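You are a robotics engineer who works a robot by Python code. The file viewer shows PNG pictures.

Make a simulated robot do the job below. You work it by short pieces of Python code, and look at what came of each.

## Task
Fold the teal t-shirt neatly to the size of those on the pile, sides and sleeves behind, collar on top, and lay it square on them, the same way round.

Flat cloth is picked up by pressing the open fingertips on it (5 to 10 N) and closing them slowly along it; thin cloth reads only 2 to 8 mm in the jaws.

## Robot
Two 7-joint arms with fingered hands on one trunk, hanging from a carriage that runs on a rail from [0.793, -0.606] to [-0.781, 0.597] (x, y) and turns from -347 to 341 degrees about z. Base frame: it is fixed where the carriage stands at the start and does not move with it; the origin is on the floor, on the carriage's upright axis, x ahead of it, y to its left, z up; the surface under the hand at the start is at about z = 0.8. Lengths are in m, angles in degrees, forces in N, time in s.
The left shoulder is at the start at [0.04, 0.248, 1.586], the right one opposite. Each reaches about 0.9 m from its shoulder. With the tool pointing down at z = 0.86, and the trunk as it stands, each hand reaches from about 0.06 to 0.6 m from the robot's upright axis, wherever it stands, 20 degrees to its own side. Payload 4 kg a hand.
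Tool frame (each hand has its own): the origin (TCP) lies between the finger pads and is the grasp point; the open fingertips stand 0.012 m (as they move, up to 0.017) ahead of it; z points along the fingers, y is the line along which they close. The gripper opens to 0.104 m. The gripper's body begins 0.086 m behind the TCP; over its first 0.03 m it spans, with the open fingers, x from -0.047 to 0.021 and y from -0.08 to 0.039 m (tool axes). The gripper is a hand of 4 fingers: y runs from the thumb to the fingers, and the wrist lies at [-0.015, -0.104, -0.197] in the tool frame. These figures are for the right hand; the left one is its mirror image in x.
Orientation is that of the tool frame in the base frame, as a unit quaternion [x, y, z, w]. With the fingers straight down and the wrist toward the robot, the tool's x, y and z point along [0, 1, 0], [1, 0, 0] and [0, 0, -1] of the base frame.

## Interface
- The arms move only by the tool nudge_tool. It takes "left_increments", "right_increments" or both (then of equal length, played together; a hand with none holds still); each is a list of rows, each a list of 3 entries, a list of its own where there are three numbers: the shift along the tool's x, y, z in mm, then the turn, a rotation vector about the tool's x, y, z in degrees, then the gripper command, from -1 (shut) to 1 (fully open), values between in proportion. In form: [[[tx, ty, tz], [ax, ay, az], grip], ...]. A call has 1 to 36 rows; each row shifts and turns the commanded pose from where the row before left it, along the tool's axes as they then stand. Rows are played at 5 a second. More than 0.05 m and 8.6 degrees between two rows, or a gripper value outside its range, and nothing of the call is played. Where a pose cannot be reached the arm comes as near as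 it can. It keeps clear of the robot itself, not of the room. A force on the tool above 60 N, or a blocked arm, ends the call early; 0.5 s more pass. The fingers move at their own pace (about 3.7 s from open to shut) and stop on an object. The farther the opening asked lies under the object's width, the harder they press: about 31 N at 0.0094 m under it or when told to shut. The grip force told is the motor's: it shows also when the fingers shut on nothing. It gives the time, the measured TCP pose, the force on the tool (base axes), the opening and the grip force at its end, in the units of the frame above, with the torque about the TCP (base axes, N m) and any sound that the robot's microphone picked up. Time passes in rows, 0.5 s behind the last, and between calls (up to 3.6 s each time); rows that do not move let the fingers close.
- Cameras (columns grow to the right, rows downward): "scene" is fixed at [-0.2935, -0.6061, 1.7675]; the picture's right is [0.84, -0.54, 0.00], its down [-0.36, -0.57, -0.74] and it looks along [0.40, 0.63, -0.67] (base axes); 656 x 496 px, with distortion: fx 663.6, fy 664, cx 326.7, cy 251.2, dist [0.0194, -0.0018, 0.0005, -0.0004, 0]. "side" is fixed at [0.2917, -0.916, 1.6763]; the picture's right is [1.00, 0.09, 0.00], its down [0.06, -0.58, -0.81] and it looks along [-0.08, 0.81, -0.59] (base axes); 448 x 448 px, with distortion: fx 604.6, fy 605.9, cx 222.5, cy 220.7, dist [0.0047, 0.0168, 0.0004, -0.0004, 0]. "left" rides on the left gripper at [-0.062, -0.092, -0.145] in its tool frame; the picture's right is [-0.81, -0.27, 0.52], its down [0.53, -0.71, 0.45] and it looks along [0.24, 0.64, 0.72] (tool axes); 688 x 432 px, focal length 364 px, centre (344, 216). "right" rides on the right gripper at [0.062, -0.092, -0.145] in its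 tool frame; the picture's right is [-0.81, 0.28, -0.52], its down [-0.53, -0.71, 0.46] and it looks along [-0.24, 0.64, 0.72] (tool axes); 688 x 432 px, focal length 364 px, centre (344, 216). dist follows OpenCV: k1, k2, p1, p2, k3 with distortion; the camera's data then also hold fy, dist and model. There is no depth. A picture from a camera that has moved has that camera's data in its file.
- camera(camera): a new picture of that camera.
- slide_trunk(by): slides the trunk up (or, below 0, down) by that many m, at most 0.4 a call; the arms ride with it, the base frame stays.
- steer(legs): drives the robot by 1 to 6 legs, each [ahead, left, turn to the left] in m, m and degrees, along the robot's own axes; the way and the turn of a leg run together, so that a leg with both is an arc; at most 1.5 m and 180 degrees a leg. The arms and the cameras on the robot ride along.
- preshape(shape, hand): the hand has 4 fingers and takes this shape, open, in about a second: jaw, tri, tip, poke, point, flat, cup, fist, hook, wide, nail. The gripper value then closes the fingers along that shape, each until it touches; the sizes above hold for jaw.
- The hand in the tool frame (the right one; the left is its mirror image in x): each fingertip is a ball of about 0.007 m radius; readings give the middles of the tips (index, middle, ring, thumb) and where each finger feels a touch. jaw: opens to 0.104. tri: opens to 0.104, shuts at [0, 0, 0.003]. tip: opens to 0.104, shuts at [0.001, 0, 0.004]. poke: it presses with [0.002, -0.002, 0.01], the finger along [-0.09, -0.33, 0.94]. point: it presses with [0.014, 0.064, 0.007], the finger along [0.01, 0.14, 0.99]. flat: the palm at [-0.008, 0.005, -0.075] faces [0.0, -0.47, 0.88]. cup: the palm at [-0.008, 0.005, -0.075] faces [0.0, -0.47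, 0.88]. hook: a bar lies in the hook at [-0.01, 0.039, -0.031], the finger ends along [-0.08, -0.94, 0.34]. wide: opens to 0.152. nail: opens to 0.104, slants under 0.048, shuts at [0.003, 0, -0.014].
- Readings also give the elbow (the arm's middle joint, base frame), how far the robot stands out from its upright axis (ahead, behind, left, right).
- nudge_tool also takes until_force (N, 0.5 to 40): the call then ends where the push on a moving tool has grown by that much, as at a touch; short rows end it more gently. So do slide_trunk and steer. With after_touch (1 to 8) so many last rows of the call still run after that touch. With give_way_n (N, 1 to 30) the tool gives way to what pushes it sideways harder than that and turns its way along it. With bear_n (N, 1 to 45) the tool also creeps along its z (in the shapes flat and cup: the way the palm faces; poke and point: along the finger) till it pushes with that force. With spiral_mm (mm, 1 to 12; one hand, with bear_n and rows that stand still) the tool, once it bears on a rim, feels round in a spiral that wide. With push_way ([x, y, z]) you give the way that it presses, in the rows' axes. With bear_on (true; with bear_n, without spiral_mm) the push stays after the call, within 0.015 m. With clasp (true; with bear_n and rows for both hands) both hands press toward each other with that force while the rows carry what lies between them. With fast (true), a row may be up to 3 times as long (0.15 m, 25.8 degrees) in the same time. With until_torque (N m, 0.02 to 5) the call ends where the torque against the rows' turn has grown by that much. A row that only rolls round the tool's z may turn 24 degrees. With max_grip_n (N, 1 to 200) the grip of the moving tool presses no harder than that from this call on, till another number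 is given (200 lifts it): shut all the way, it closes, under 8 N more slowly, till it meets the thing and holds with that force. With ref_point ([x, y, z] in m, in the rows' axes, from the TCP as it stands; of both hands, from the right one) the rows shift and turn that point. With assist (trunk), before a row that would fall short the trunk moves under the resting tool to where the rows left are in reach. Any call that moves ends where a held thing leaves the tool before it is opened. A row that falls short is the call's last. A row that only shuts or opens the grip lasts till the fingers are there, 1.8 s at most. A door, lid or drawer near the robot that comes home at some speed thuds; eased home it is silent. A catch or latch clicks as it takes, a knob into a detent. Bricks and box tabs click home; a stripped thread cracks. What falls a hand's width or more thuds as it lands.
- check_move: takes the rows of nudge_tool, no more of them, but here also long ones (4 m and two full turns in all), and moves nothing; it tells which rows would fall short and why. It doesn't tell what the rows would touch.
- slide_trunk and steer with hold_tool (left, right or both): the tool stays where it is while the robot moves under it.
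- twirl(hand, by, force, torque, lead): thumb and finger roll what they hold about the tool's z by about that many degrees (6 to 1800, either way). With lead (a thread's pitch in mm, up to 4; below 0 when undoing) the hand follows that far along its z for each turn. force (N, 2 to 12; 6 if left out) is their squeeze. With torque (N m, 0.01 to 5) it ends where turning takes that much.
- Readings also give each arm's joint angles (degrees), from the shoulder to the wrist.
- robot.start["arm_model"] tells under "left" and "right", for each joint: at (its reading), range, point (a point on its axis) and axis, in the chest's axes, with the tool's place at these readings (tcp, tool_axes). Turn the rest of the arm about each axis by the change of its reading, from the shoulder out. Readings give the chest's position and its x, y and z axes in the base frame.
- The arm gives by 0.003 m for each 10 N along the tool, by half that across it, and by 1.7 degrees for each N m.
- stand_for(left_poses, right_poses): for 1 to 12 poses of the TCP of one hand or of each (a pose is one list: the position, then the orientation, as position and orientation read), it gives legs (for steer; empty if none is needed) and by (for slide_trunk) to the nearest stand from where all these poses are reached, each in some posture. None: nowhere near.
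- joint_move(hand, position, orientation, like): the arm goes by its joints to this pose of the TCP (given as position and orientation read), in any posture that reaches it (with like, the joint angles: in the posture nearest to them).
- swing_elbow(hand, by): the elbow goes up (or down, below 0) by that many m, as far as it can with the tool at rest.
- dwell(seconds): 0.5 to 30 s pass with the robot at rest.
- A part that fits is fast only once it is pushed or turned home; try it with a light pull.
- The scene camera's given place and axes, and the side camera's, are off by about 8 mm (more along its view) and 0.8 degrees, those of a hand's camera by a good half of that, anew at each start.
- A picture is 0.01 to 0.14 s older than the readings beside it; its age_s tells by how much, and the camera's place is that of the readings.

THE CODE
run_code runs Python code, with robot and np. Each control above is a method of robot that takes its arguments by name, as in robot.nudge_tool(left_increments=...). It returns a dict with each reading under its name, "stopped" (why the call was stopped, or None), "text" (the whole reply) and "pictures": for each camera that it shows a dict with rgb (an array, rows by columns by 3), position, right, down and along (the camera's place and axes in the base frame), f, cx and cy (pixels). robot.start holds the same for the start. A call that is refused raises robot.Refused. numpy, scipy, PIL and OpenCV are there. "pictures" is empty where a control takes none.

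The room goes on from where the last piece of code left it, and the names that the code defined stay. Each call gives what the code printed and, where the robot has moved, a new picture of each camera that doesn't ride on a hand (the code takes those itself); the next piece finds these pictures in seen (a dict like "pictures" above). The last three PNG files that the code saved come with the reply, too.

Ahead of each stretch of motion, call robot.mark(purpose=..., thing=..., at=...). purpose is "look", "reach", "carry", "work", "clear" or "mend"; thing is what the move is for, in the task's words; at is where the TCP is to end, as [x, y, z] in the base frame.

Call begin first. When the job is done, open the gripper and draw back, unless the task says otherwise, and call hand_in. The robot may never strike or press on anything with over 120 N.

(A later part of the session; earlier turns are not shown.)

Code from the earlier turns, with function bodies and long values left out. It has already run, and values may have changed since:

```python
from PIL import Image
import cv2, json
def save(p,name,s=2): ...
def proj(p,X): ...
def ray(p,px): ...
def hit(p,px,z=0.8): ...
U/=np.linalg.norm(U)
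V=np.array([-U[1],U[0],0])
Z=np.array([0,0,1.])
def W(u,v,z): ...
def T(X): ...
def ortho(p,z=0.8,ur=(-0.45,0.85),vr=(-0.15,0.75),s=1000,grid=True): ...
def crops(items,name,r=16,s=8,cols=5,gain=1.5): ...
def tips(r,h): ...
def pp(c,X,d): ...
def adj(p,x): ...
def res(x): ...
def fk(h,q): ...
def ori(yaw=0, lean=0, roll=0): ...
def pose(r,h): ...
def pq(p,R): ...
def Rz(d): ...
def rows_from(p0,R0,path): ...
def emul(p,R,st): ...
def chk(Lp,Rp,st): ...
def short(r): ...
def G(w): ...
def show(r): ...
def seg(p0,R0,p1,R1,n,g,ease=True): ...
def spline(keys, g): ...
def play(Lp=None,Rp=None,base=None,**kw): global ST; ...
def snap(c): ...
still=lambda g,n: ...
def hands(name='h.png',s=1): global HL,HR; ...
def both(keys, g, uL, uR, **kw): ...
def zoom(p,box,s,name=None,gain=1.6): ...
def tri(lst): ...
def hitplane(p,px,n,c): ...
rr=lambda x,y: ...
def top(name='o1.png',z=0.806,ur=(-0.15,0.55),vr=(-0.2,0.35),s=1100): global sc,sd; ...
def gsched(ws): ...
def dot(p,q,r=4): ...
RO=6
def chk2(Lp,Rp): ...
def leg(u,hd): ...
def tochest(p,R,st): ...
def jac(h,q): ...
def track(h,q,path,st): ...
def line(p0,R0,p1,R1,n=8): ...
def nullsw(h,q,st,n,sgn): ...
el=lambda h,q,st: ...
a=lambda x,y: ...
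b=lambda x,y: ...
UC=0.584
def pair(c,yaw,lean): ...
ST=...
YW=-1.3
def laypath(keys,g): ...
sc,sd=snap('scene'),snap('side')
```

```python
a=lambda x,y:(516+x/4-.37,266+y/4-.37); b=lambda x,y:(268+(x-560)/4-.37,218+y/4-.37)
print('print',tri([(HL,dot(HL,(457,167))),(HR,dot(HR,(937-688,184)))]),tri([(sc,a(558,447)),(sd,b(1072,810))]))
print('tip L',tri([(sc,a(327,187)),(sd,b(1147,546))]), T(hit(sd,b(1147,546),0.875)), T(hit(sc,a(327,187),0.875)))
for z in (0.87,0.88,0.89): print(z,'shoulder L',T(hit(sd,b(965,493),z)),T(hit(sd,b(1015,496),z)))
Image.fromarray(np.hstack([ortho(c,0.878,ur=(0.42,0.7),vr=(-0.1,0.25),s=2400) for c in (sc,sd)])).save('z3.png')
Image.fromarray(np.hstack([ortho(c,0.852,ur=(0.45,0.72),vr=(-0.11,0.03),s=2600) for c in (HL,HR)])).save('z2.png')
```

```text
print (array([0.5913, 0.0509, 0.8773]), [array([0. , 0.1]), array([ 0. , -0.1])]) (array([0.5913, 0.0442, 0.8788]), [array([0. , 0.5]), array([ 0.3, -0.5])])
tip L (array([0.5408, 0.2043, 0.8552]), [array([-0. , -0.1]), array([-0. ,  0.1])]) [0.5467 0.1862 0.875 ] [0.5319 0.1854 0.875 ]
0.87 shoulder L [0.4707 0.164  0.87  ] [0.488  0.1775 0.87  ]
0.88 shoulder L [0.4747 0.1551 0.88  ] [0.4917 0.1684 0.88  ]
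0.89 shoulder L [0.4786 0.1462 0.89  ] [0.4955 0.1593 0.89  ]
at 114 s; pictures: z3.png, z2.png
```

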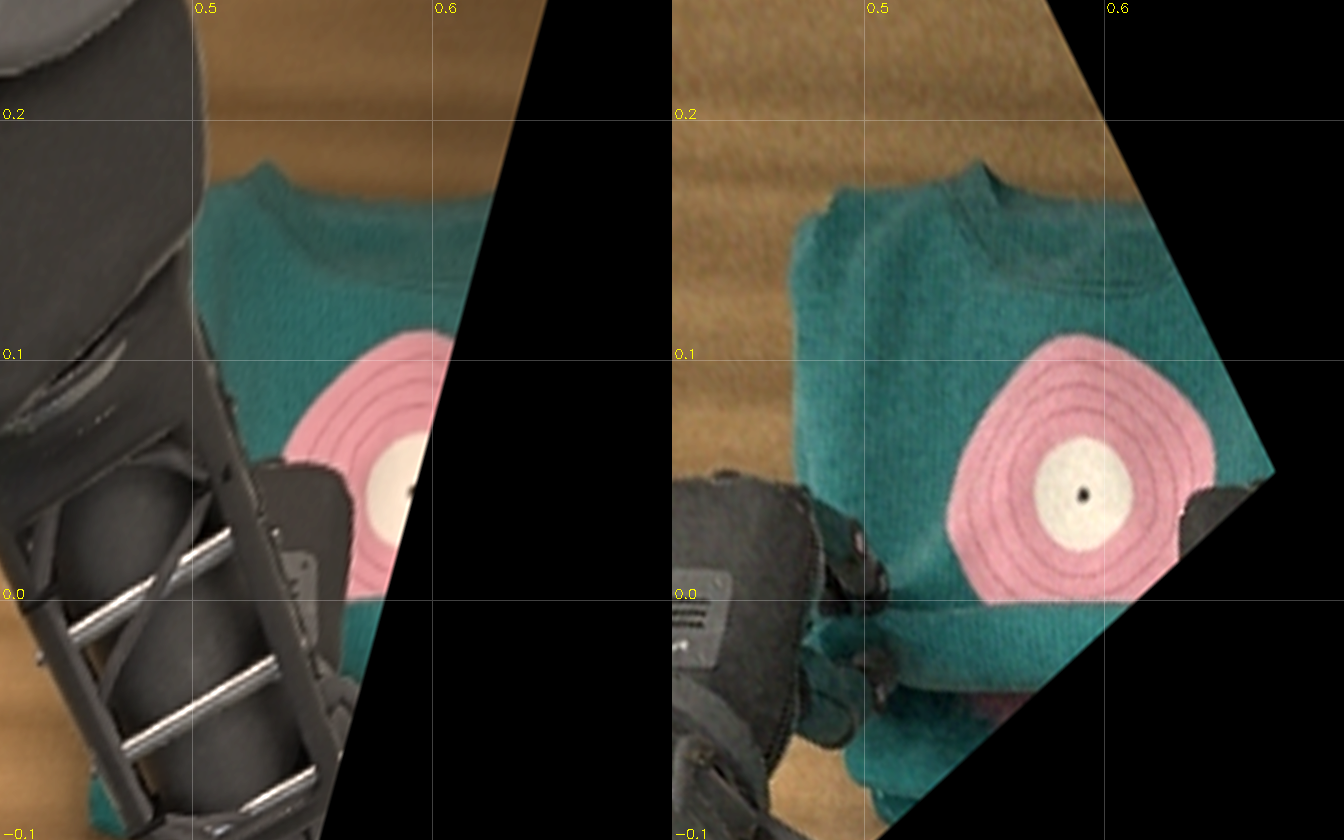

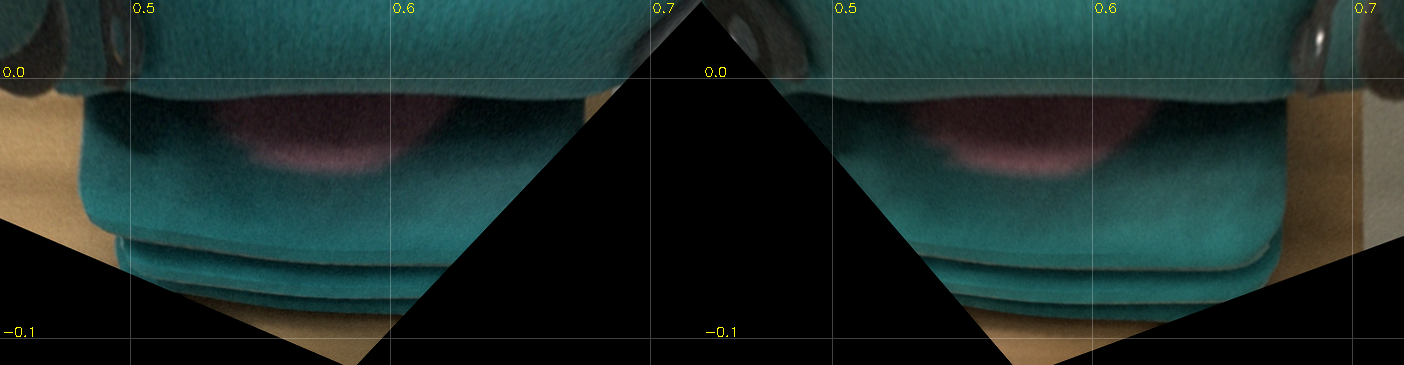

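```python
Lp,Rp=laypath([(4,-0.046,0.884,-24,0.583),(8,-0.059,0.878,-24,0.582)],-1)
r=robot.check_move(left_increments=rows_from(*pose(ST,'left'),Lp),right_increments=rows_from(*pose(ST,'right'),Rp)); print(short(r))
if 'every row' in r['text']:
    play(Lp,Rp)
    hands(); sc,sd=snap('scene'),snap('side')
    Image.fromarray(np.hstack([zoom(sc,(516,266,656,496),4),zoom(sd,(268,218,448,448),4)])).save('z1.png')
    Image.fromarray(np.hstack([ortho(c,0.875,ur=(0.42,0.76),vr=(-0.12,0.23),s=2000) for c in (HL,HR)])).save('z3.png')
```

```text
every row is in reach
t 115.9 stopped None robot [0.4645, -0.3529, 52.2] chest [0.4654, -0.3543, 1.5856]
left uvz [ 0.5045 -0.0561  0.8787] tz [ 0.12  0.41 -0.91] ty [0.01 0.91 0.41] F [-0.9  2.1  5.7] open 0.0084 grip 15.5 elbow [ 0.3  -0.13  1.31] [-33.2, 10.8, -70.7, 45.4, -111.2, -77.3, 152.0]
right uvz [ 0.6597 -0.0595  0.8787] tz [-0.1   0.41 -0.91] ty [0.03 0.91 0.41] F [0.2 2.4 3.4] open 0.0081 grip 16.1 elbow [ 0.85 -0.14  1.32] [-37.1, 7.0, -59.8, 43.2, -121.1, -75.3, 154.3]
{"left joints allow a turn about the tool's z of": [140.0, -30.0], "right joints allow a turn about the tool's z of": [30.0, -140.0]}
at 116 s; pictures: scene, side, h.png, z1.png, z3.png
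```

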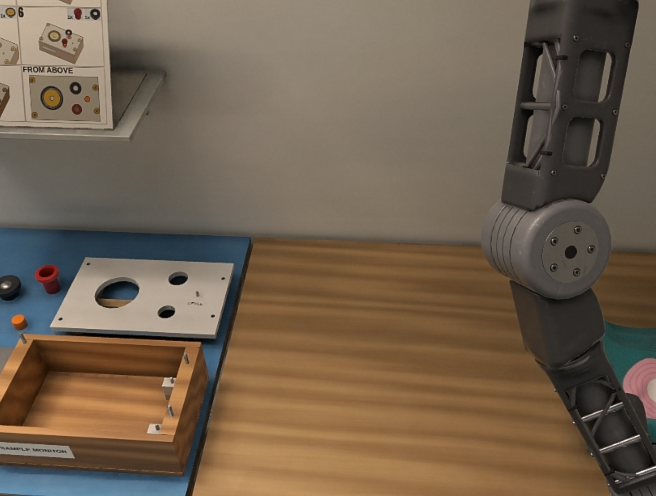

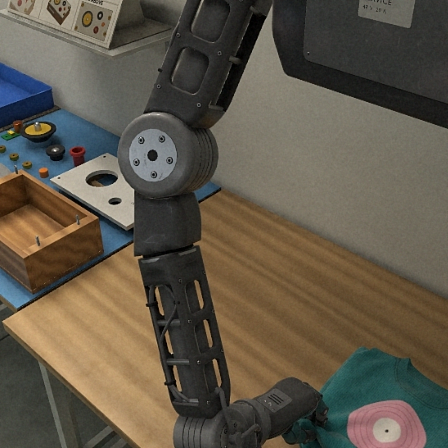

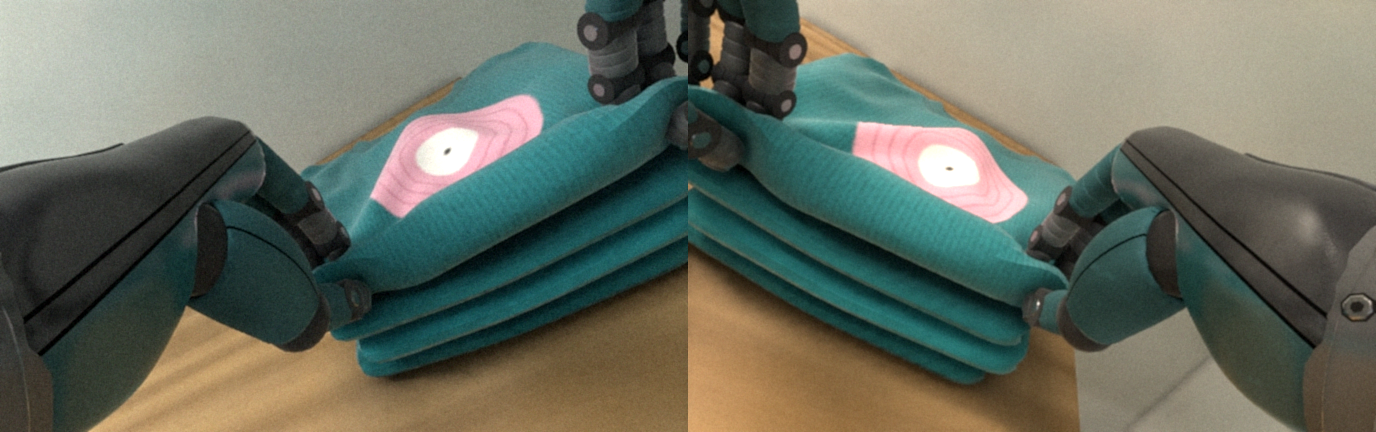

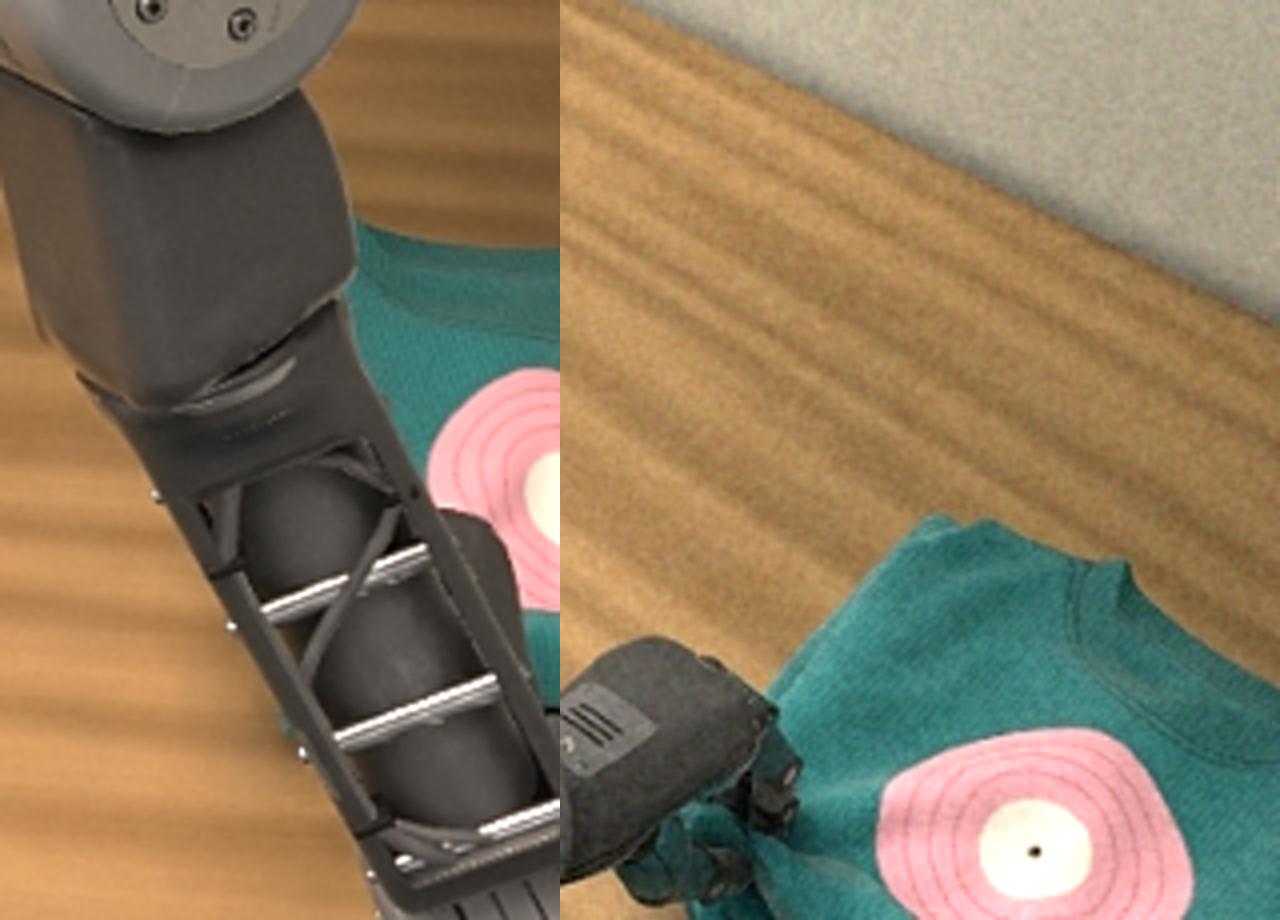

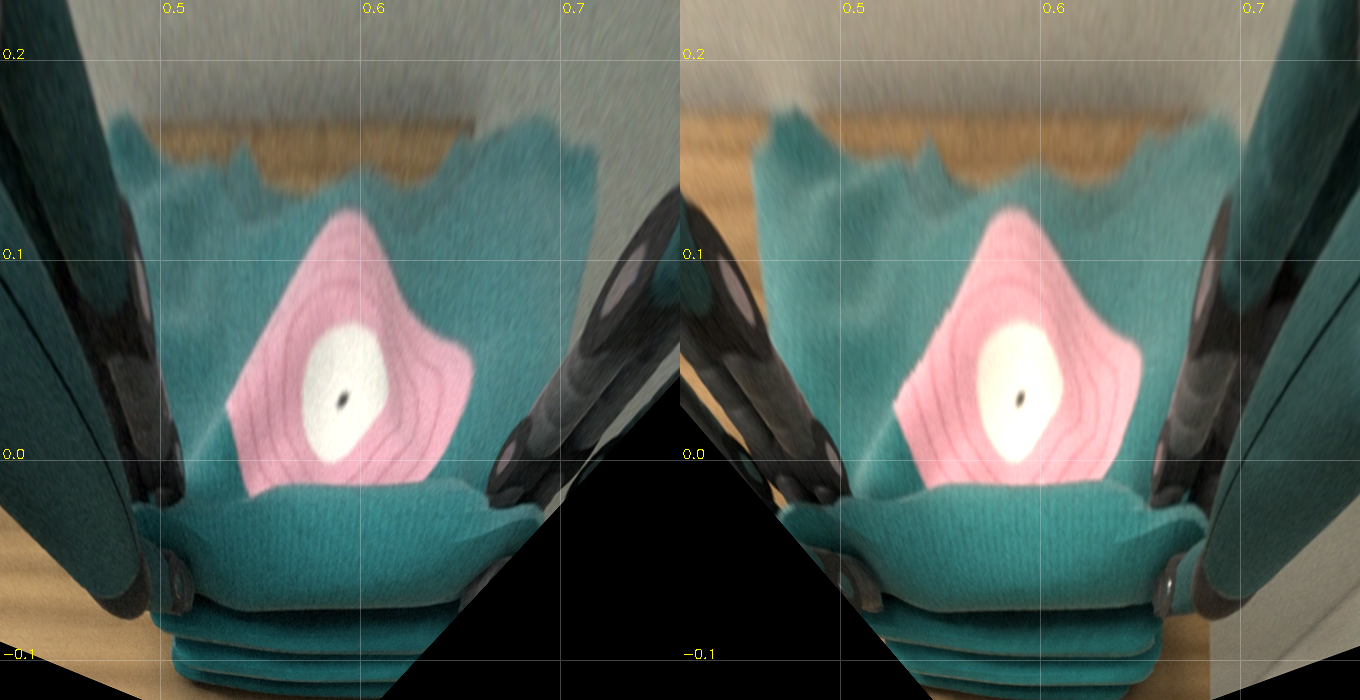

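```python
print('print',tri([(HL,dot(HL,(447,151))),(HR,dot(HR,(949-688,169)))]))
robot.mark(purpose='clear',thing='teal t-shirt on the pile',at=list(W(0.70,-0.04,1.02)))
gs=gsched([0.016,0.022,0.028,0.034,0.036,0.036,0.036,0.04,0.046,0.052,0.058,0.064])
Lp,Rp=laypath([(2,-0.061,0.882,-24,0.582),(5,-0.069,0.887,-24,0.582),(9,-0.083,0.915,-22,0.582)],gs)
# then up and a little apart
Lp+=[(p,R,gs(10+i)) for i,(p,R,_) in enumerate(seg(Lp[-1][0],Lp[-1][1],W(0.475,-0.04,1.0),ori(0,-5,RO),7,0))]
Rp+=[(p,R,gs(10+i)) for i,(p,R,_) in enumerate(seg(Rp[-1][0],Rp[-1][1],W(0.69,-0.04,1.0),ori(0,-5,-RO),7,0))]
r=robot.check_move(left_increments=rows_from(*pose(ST,'left'),Lp),right_increments=rows_from(*pose(ST,'right'),Rp)); print(short(r))
if 'every row' in r['text']:
    play(Lp,Rp)
    hands(); sc,sd=snap('scene'),snap('side')
    Image.fromarray(np.hstack([zoom(sc,(516,266,656,496),4),zoom(sd,(268,218,448,448),4)])).save('z1.png')
    Image.fromarray(np.hstack([ortho(c,0.872,ur=(0.42,0.76),vr=(-0.12,0.23),s=2000) for c in (HL,HR)])).save('z3.png')
```

```text
print (array([0.5903, 0.0255, 0.8772]), [array([-0.1, -0.2]), array([-0.1,  0.2])])
every row is in reach
t 119.4 stopped None robot [0.4645, -0.3529, 52.2] chest [0.4651, -0.3548, 1.5864]
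left uvz [ 0.4754 -0.041   0.9989] tz [ 0.11  0.08 -0.99] ty [0.01 1.   0.08] F [-0.3  0.2 -0.2] open 0.0614 grip 0.0 elbow [ 0.16 -0.16  1.4 ] [-49.7, 37.9, -62.2, 104.9, -86.0, -59.2, 116.4]
right uvz [ 0.6906 -0.0408  0.9988] tz [-0.11  0.08 -0.99] ty [0.   1.   0.08] F [-0.   0.2  0.2] open 0.0654 grip 0.0 elbow [ 1.   -0.18  1.41] [-53.4, 35.5, -57.5, 104.8, -88.5, -55.8, 115.6]
{"left joints allow a turn about the tool's z of": [300.0, -140.0], "right joints allow a turn about the tool's z of": [130.0, -300.0]}
at 119 s; pictures: scene, side, h.png, z1.png, z3.png
```

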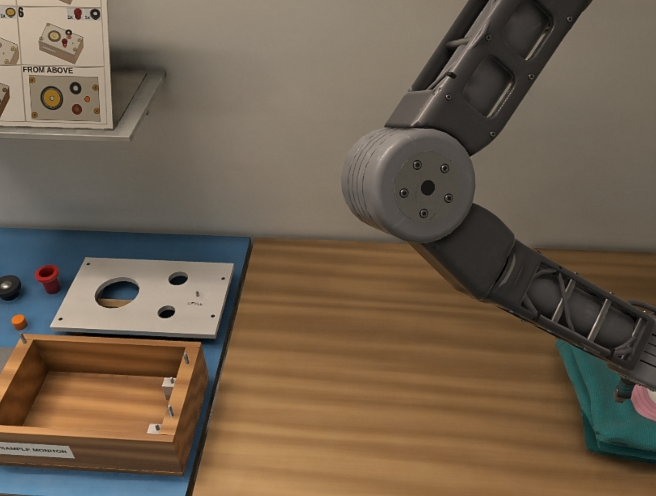

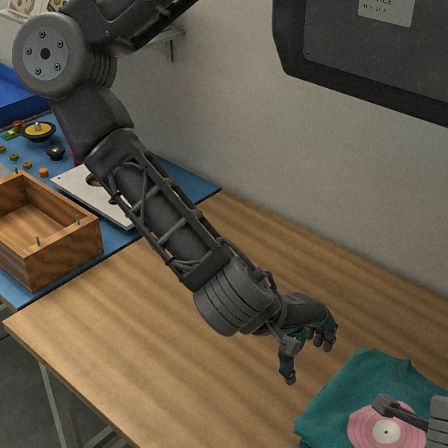

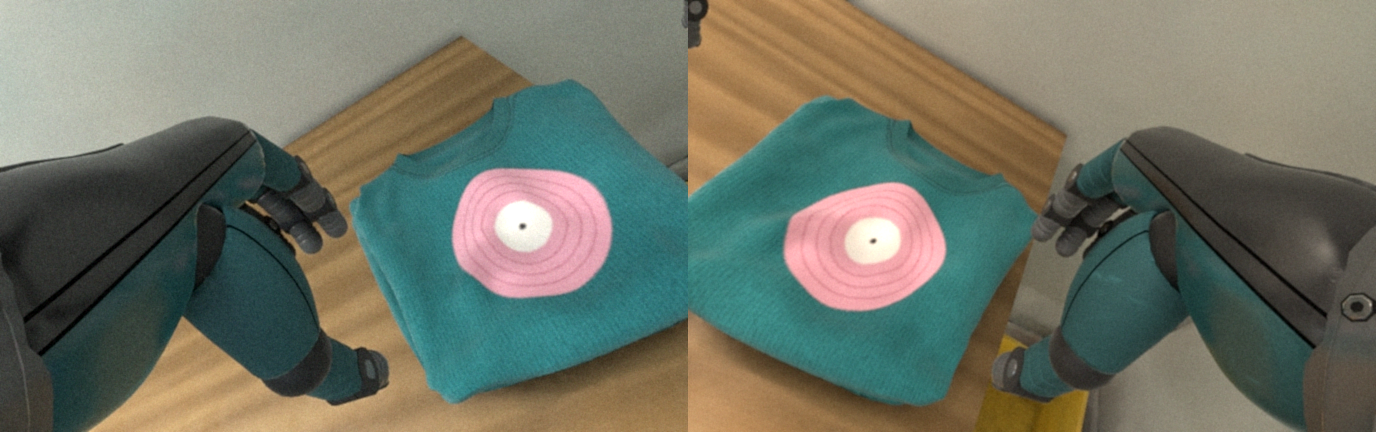

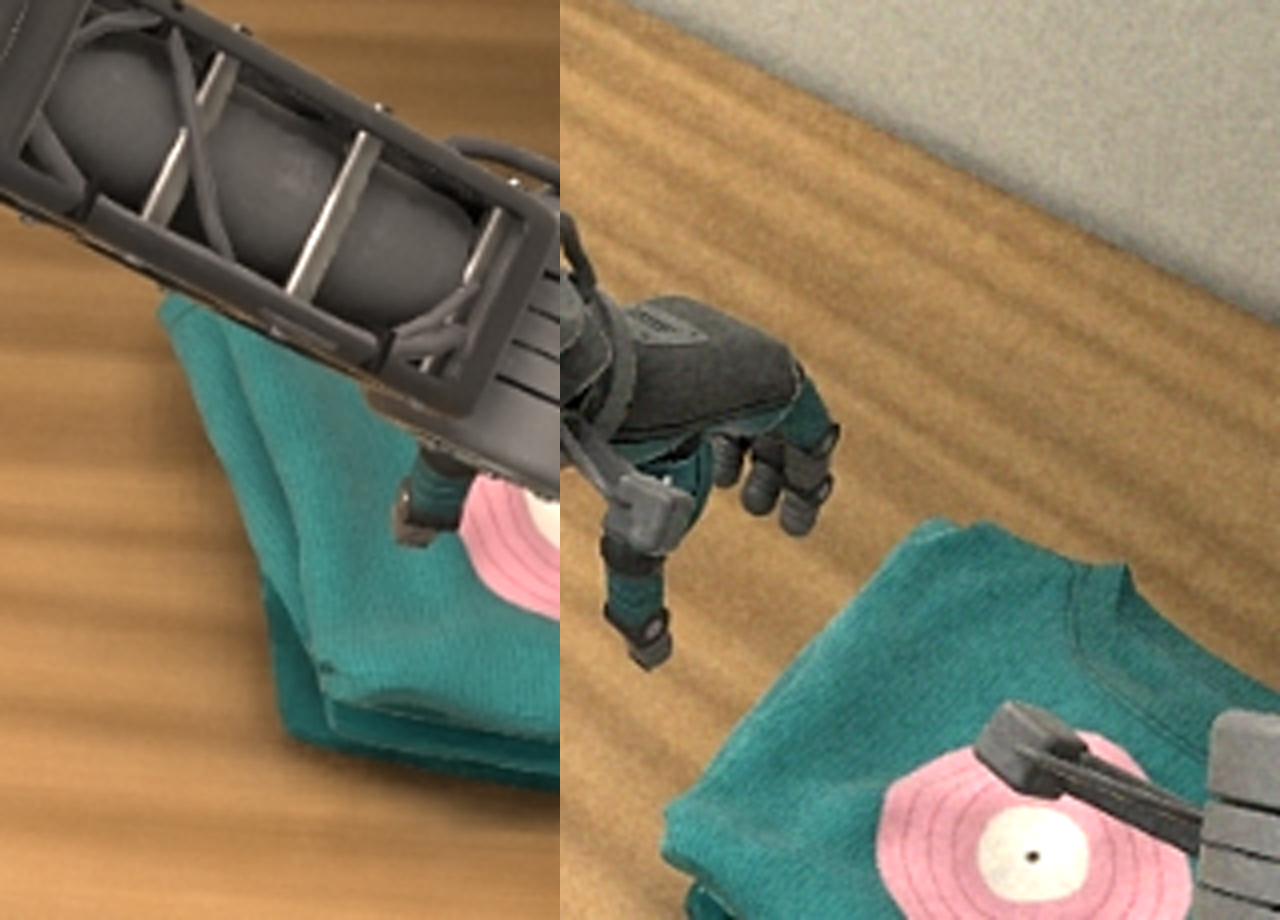

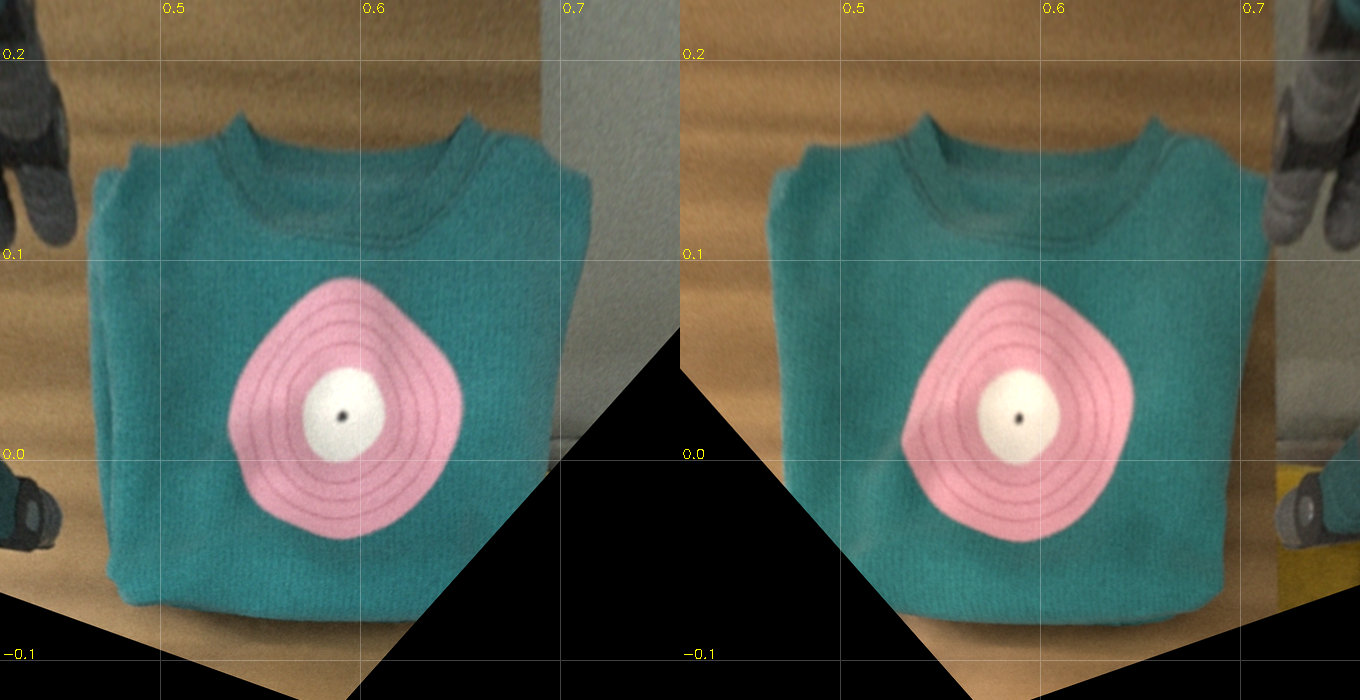

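```python
def avg(c,n=8):
    ps=[snap(c) for _ in range(n)]; p=dict(ps[0]); p['rgb']=np.mean([q['rgb'].astype(np.float32) for q in ps],0); return p
AL,AR=avg('left'),avg('right')
def og(p,z,ur,vr,s):
    us=np.arange(ur[0],ur[1],1/s); vs=np.arange(vr[1],vr[0],-1/s); uu,vv=np.meshgrid(us,vs)
    q=np.nan_to_num(proj(p,uu[...,None]*U+vv[...,None]*V+z*Z),nan=-100).astype(np.float32)
    return cv2.remap(p['rgb'].astype(np.float32).mean(2),q[...,0],q[...,1],cv2.INTER_CUBIC)
def sweep(pa,pb,ur=(0.43,0.75),vr=(-0.11,0.21),s=1200,zs=np.arange(0.795,0.91,0.001),sig=5):
    sc_=[]
    for z in zs:
        a_,b_=[np.log(og(p,z,ur,vr,s).clip(1)+3) for p in(pa,pb)]
        a_=cv2.GaussianBlur(a_,(0,0),0.7)-cv2.GaussianBlur(a_,(0,0),3); b_=cv2.GaussianBlur(b_,(0,0),0.7)-cv2.GaussianBlur(b_,(0,0),3)
        a_=np.clip(a_,-.03,.03);b_=np.clip(b_,-.03,.03)
        gb=lambda x:cv2.GaussianBlur(x,(0,0),sig)
        sc_.append(gb(a_*b_)/np.sqrt(gb(a_*a_)*gb(b_*b_)+1e-12))
    sc_=np.array(sc_); return zs[sc_.argmax(0)],sc_.max(0)
Hm,Q=sweep(AL,AR)
import matplotlib; matplotlib.use('Agg'); import matplotlib.pyplot as plt
def plotH(Hm,Q,name):
    plt.figure(figsize=(10,9)); plt.imshow(np.where(Q>0.35,Hm,np.nan),extent=(0.43,0.75,-0.11,0.21),cmap='turbo',vmin=0.84,vmax=0.90); plt.colorbar(); plt.plot([.485,.68,.68,.485,.485],[-.069,-.069,.174,.174,-.069],'k--'); plt.tight_layout(); plt.savefig(name,dpi=90); plt.close()
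plotH(Hm,Q,'z2.png')
Image.fromarray(np.hstack([zoom(AL,(330,60,688,420),2.1),zoom(AR,(0,60,370,420),2.1)])).save('z1.png')
```

```text
Traceback (most recent call last):
  File "code50", line 19, in <module>
    import matplotlib; matplotlib.use('Agg'); import matplotlib.pyplot as plt
    ^^^^^^^^^^^^^^^^^
ModuleNotFoundError: No module named 'matplotlib'
at 119 s; pictures: none, as the robot has not moved
```

```python
def plotH(Hm,Q,name,s=1200,k=2.4):
    c=cv2.applyColorMap(np.clip((Hm-0.84)/0.06*255,0,255).astype(np.uint8),cv2.COLORMAP_TURBO)[...,::-1].copy(); c[Q<0.3]=60
    c=cv2.resize(c,None,fx=k,fy=k,interpolation=cv2.INTER_NEAREST); f=lambda u,v:(int((u-0.43)*s*k),int((0.21-v)*s*k))
    cv2.rectangle(c,f(.485,.174),f(.68,-.069),(255,255,255),1)
    for u in np.arange(0.45,0.75,0.05): cv2.putText(c,'|%.2f'%u,f(u,0.203),0,0.5,(255,255,255),1)
    for v in np.arange(-0.1,0.2,0.05): cv2.putText(c,'_%.2f'%v,f(0.43,v),0,0.5,(255,255,255),1)
    Image.fromarray(c).save(name)
    for v in(0.14,0.12,0.09,0.05,0.0,-0.05):
        i=int((0.21-v)*s); print('v',v,' '.join('%d'%round((Hm[i,int((u-0.43)*s)]-0.8)*1000) if Q[i,int((u-0.43)*s)]>0.3 else '--' for u in np.arange(0.45,0.73,0.01)))
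plotH(Hm,Q,'z2.png')
Image.fromarray(np.hstack([zoom(AL,(330,60,688,420),2.1),zoom(AR,(0,60,370,420),2.1)])).save('z1.png')
```

```text
v 0.14 18 16 88 82 81 85 90 71 69 70 70 69 68 82 100 70 69 68 109 72 72 73 75 16 6 -3 23 73
v 0.12 -- 68 108 84 88 77 76 71 71 72 73 72 75 75 74 90 103 63 73 73 75 76 77 29 8 95 47 70
v 0.09 70 69 104 85 85 78 -2 72 72 72 74 77 81 77 92 91 78 75 74 75 76 80 81 31 43 -- -- 35
v 0.05 109 63 63 86 87 85 78 75 72 71 72 61 81 80 87 86 81 76 75 76 44 44 86 85 -- 76 55 --
v 0.0 81 89 102 87 88 83 78 77 81 83 79 78 76 75 71 73 75 74 76 83 87 86 86 46 71 6 -- --
v -0.05 -- -- -- -- -- -- -- 71 84 83 82 57 94 87 78 49 52 53 55 23 -1 -- -- -- -- -- -- --
at 119 s; pictures: z2.png, z1.png
```

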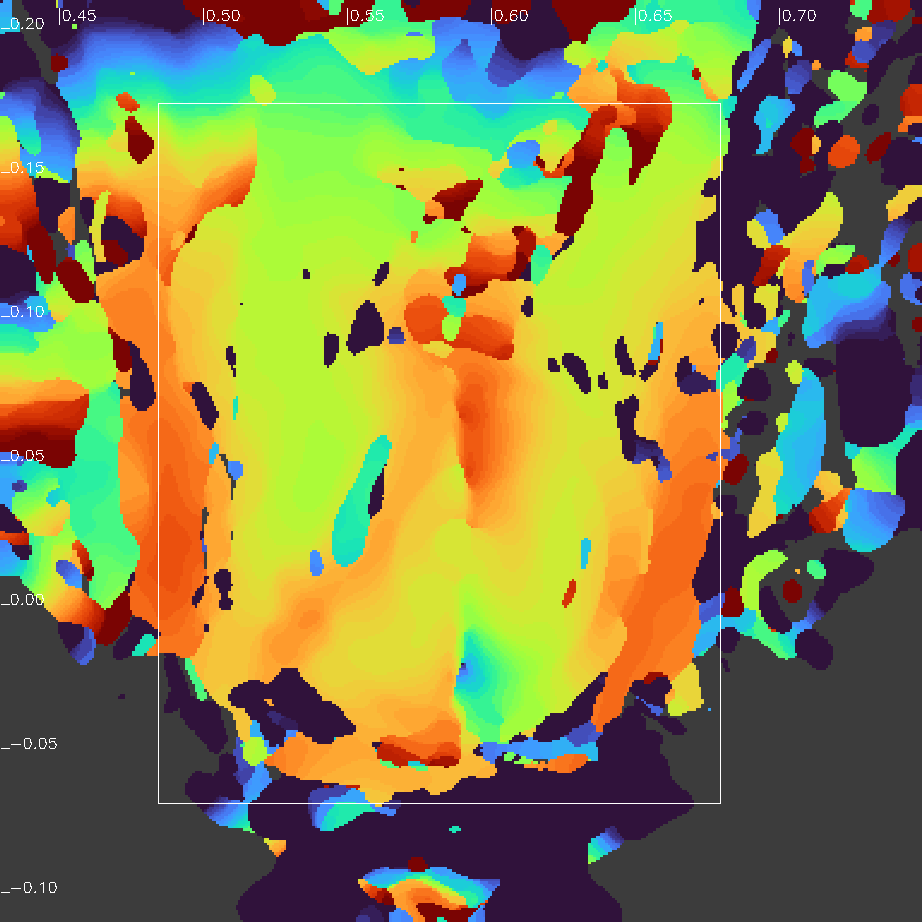

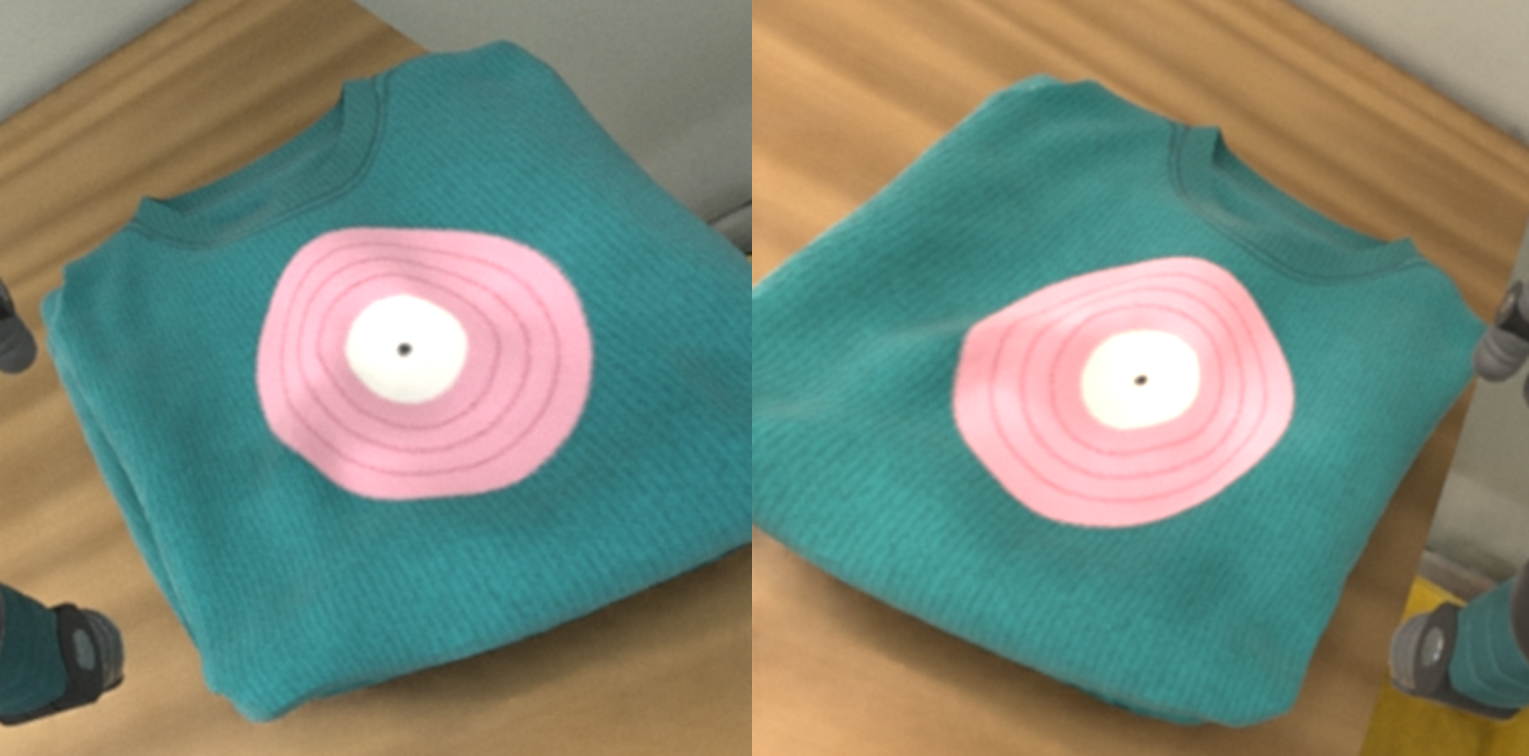

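```python
robot.mark(purpose='mend',thing='teal t-shirt: tuck in the corners that stick out',at=list(W(0.83,0.09,0.92)))
g=G(0.064)
Lp=seg(*pose(ST,'left'),W(0.335,0.09,0.92),ori(-90,0,0),14,g); Rp=seg(*pose(ST,'right'),W(0.83,0.09,0.92),ori(90,0,0),14,g)
B=(0.585,52.2,1.586)
for h,pa in(('left',Lp),('right',Rp)):
    o=track(h,ST[h+'_joint angles'],[(p,R) for p,R,_ in pa],B); print(h,max(e[1] for q,e in o),o[-1])
r=robot.check_move(left_increments=rows_from(*pose(ST,'left'),Lp),right_increments=rows_from(*pose(ST,'right'),Rp)); print(short(r))
print(max(np.linalg.norm(x[1]) for x in rows_from(*pose(ST,'left'),Lp)))
```

```text
left 0.05194310193515283 (array([  1.4304,  64.6602, -82.3693,  99.349 , -73.8447,   8.7187,  76.4209]), array([0.0569, 0.0519, 1.4197]))
right 0.07669407250096777 (array([ 15.4205,  63.9162, -98.9459,  99.5121, -59.6848,   4.3437,  66.8603]), array([1.1119, 0.0767, 1.4209]))
every row is in reach
7.958938557813972
at 119 s; pictures: scene, side
```

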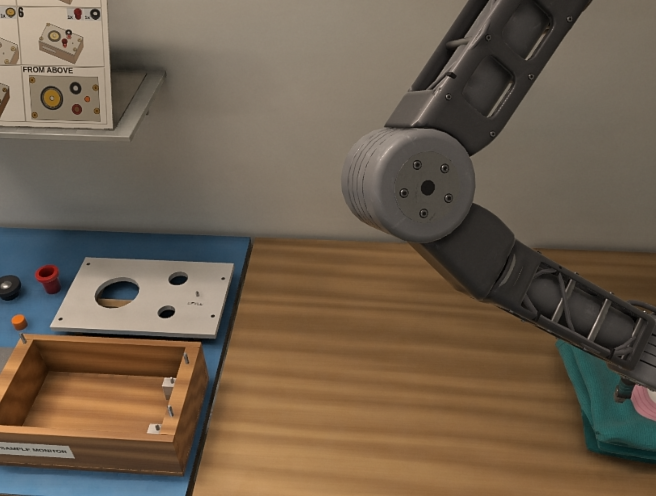

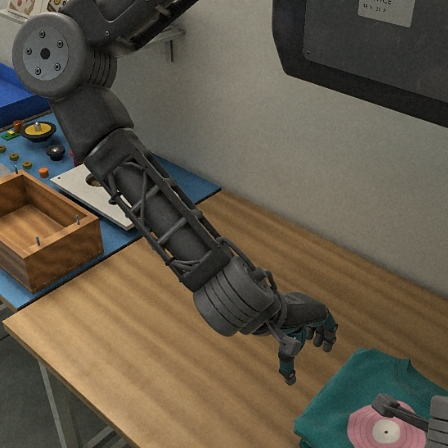

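```python
play(Lp,Rp)
SL,SR=avg('left',6),avg('right',6); sc,sd=avg('scene',4),avg('side',4)
Image.fromarray(np.hstack([zoom(SL,(280,0,688,300),1.9),zoom(SR,(0,0,408,300),1.9)])).save('z1.png')
Image.fromarray(np.hstack([zoom(sc,(526,286,656,486),4),zoom(sd,(268,248,448,448),4)])).save('z2.png')
```

```text
t 123.3 stopped None robot [0.4645, -0.3529, 52.2] chest [0.465, -0.3547, 1.5858]
left uvz [0.3346 0.0893 0.9214] tz [-0.  0. -1.] ty [ 1.    0.01 -0.  ] F [-0.1 -0.1 -0.5] open 0.0617 grip 0.1 elbow [0.06 0.06 1.42] [4.7, 65.1, -86.7, 99.9, -70.9, 6.7, 74.8]
right uvz [0.8296 0.091  0.9209] tz [ 0.  0. -1.] ty [-1. -0. -0.] F [-0.2  1.4  0.2] open 0.0654 grip 0.0 elbow [1.11 0.08 1.42] [16.9, 63.9, -100.8, 99.8, -59.0, 3.6, 66.7]
{"left joints allow a turn about the tool's z of": [210.0, -130.0], "right joints allow a turn about the tool's z of": [120.0, -210.0]}
at 123 s; pictures: scene, side, z1.png, z2.png
```

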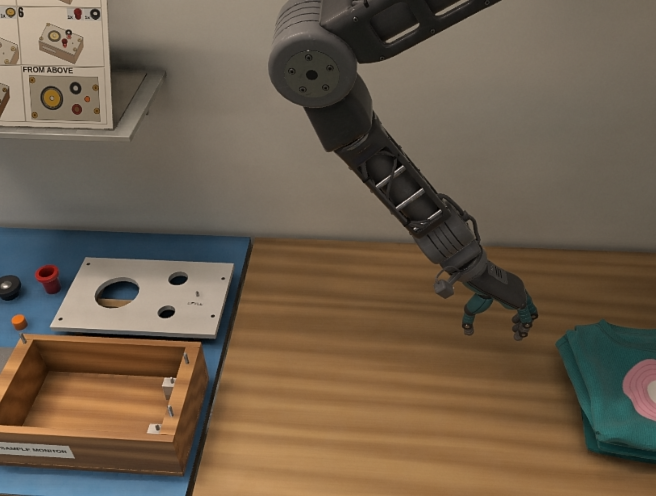

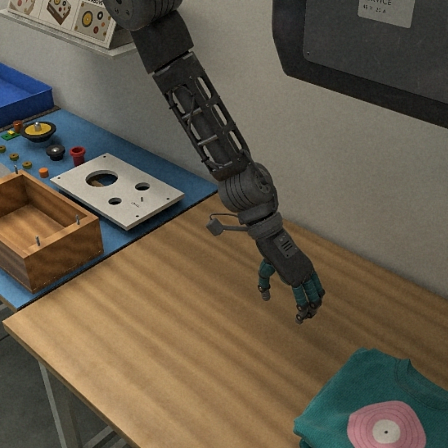

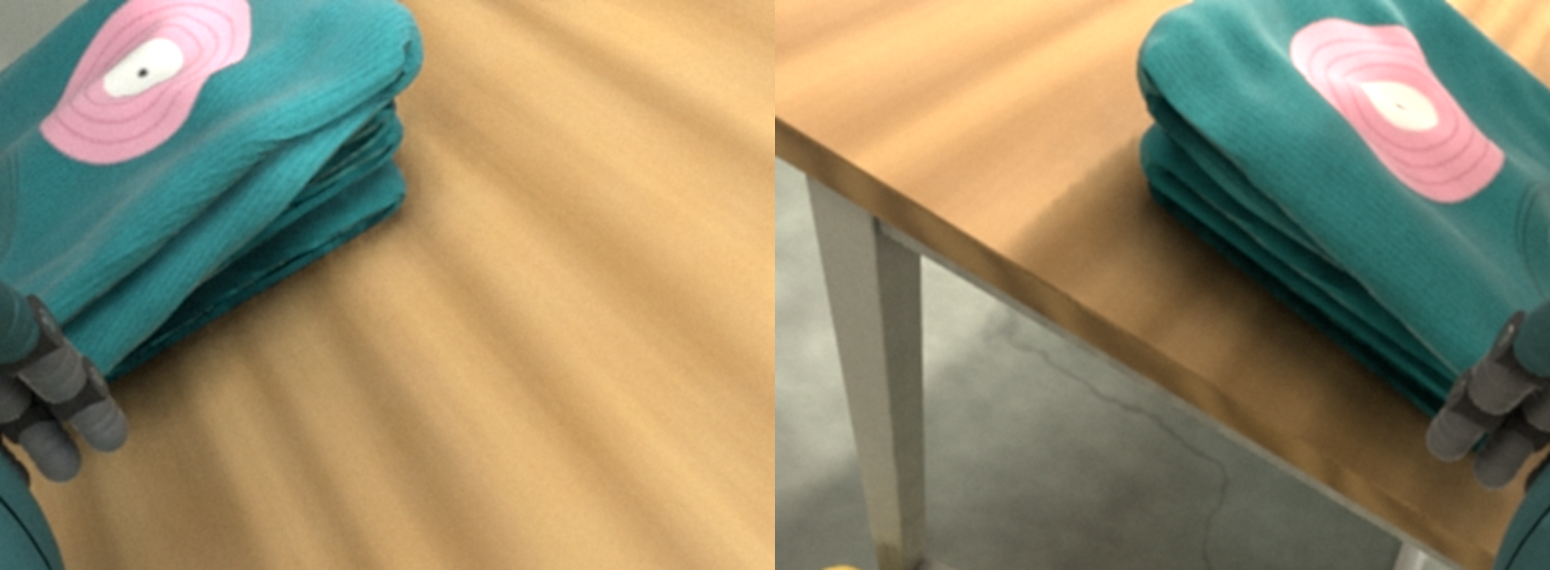

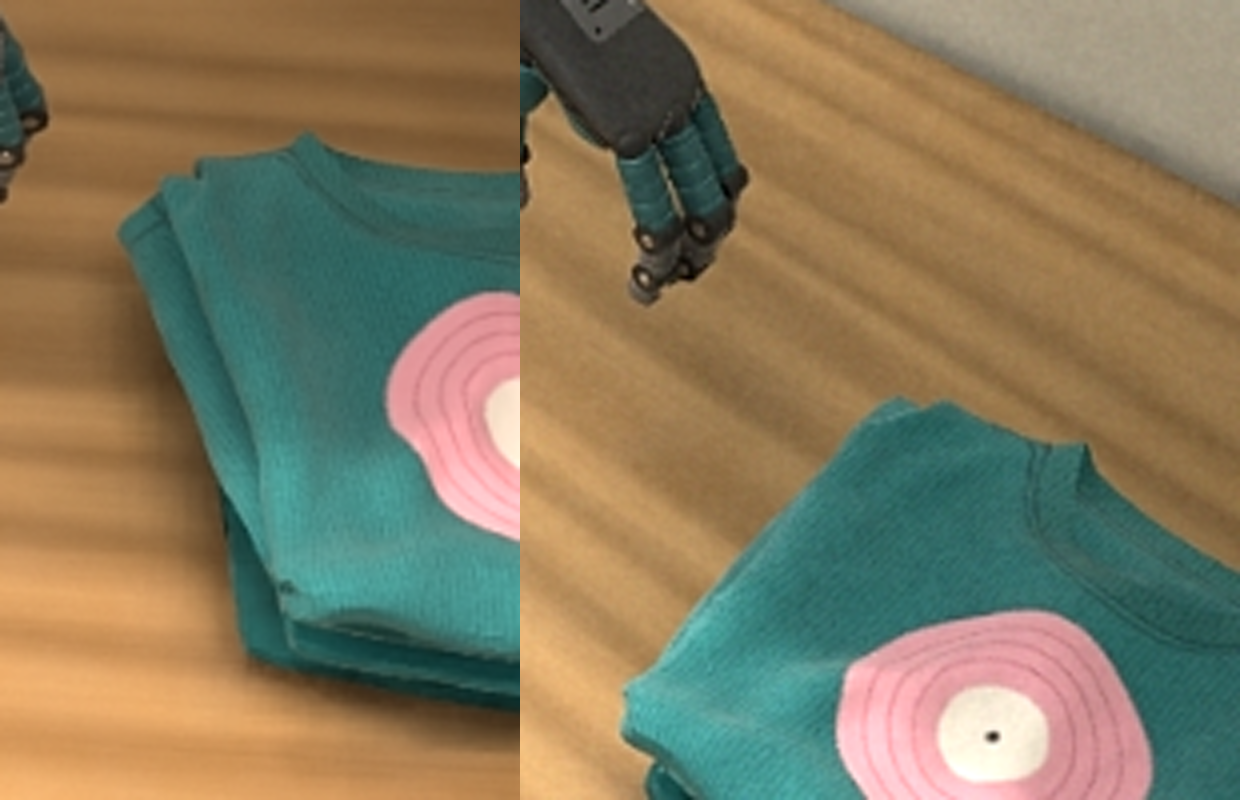

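```python
a=lambda x,y:(526+x/4-.37,286+y/4-.37); b=lambda x,y:(268+(x-520)/4-.37,248+y/4-.37)
al=lambda x,y:(330+x/2.1,60+y/2.1); ar=lambda x,y:((x-752)/2.1,60+y/2.1)
print('shoulder L',tri([(sc,a(200,160)),(sd,b(945,402)),(AL,al(66,268)),(AR,ar(1090,80))]))
print('corner L',tri([(sc,a(165,178)),(sd,b(895,399)),(AL,al(45,298)),(AR,ar(1040,75))]))
print('tip L',tri([(sc,a(305,132)),(sd,b(1087,445)),(AL,al(145,198)),(AR,ar(1217,127))]))
# rays in the (u,z) section at several v
def section(p,v,ur,zr,s=5000):
    us=np.arange(ur[0],ur[1],1/s); zs=np.arange(zr[1],zr[0],-1/s); uu,zz=np.meshgrid(us,zs)
    q=np.nan_to_num(proj(p,uu[...,None]*U+v*V+zz[...,None]*Z),nan=-100).astype(np.float32)
    return cv2.remap(p['rgb'].astype(np.float32),q[...,0],q[...,1],cv2.INTER_LINEAR)
for u in (0.44,0.45,0.46,0.47): print('hem corner',hitplane(sc,a(119,233),U,u))
Image.fromarray(np.vstack([np.hstack([ortho(c,z,ur=(0.42,0.54),vr=(-0.1,0.19),s=1700) for c,z in((sc,0.855),(SL,0.855),(AL,0.855),(sd,0.855))]+[ortho(c,z,ur=(0.62,0.75),vr=(-0.1,0.19),s=1700) for c,z in((SR,0.855),(AR,0.855))]),
 np.hstack([ortho(c,z,ur=(0.42,0.54),vr=(-0.1,0.19),s=1700) for c,z in((sc,0.875),(SL,0.875),(AL,0.875),(sd,0.875))]+[ortho(c,z,ur=(0.62,0.75),vr=(-0.1,0.19),s=1700) for c,z in((SR,0.875),(AR,0.875))])])).save('z3.png')
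Image.fromarray(np.hstack([zoom(SL,(280,0,520,240),3.2,gain=1.8),zoom(SR,(170,0,410,240),3.2,gain=2.2)])).save('z1.png')
```

```text
shoulder L (array([0.4879, 0.1505, 0.8761]), [array([ 0.2, -0.2]), array([-0.2, -0.4]), array([-0.4,  0. ]), array([0.1, 1.2])])
corner L (array([0.4712, 0.1385, 0.8755]), [array([0.3, 0.2]), array([ 0.3, -0.5]), array([-0.7,  0.9]), array([0.4, 0.4])])
tip L (array([0.5415, 0.1812, 0.864 ]), [array([-0., -0.]), array([-0.3, -0.4]), array([-0. , -0.3]), array([0.2, 0.8])])
hem corner [0.44   0.0922 0.8922]
hem corner [0.45   0.1165 0.8638]
hem corner [0.46   0.1408 0.8354]
hem corner [0.47   0.1651 0.807 ]
at 123 s; pictures: z3.png, z1.png
```

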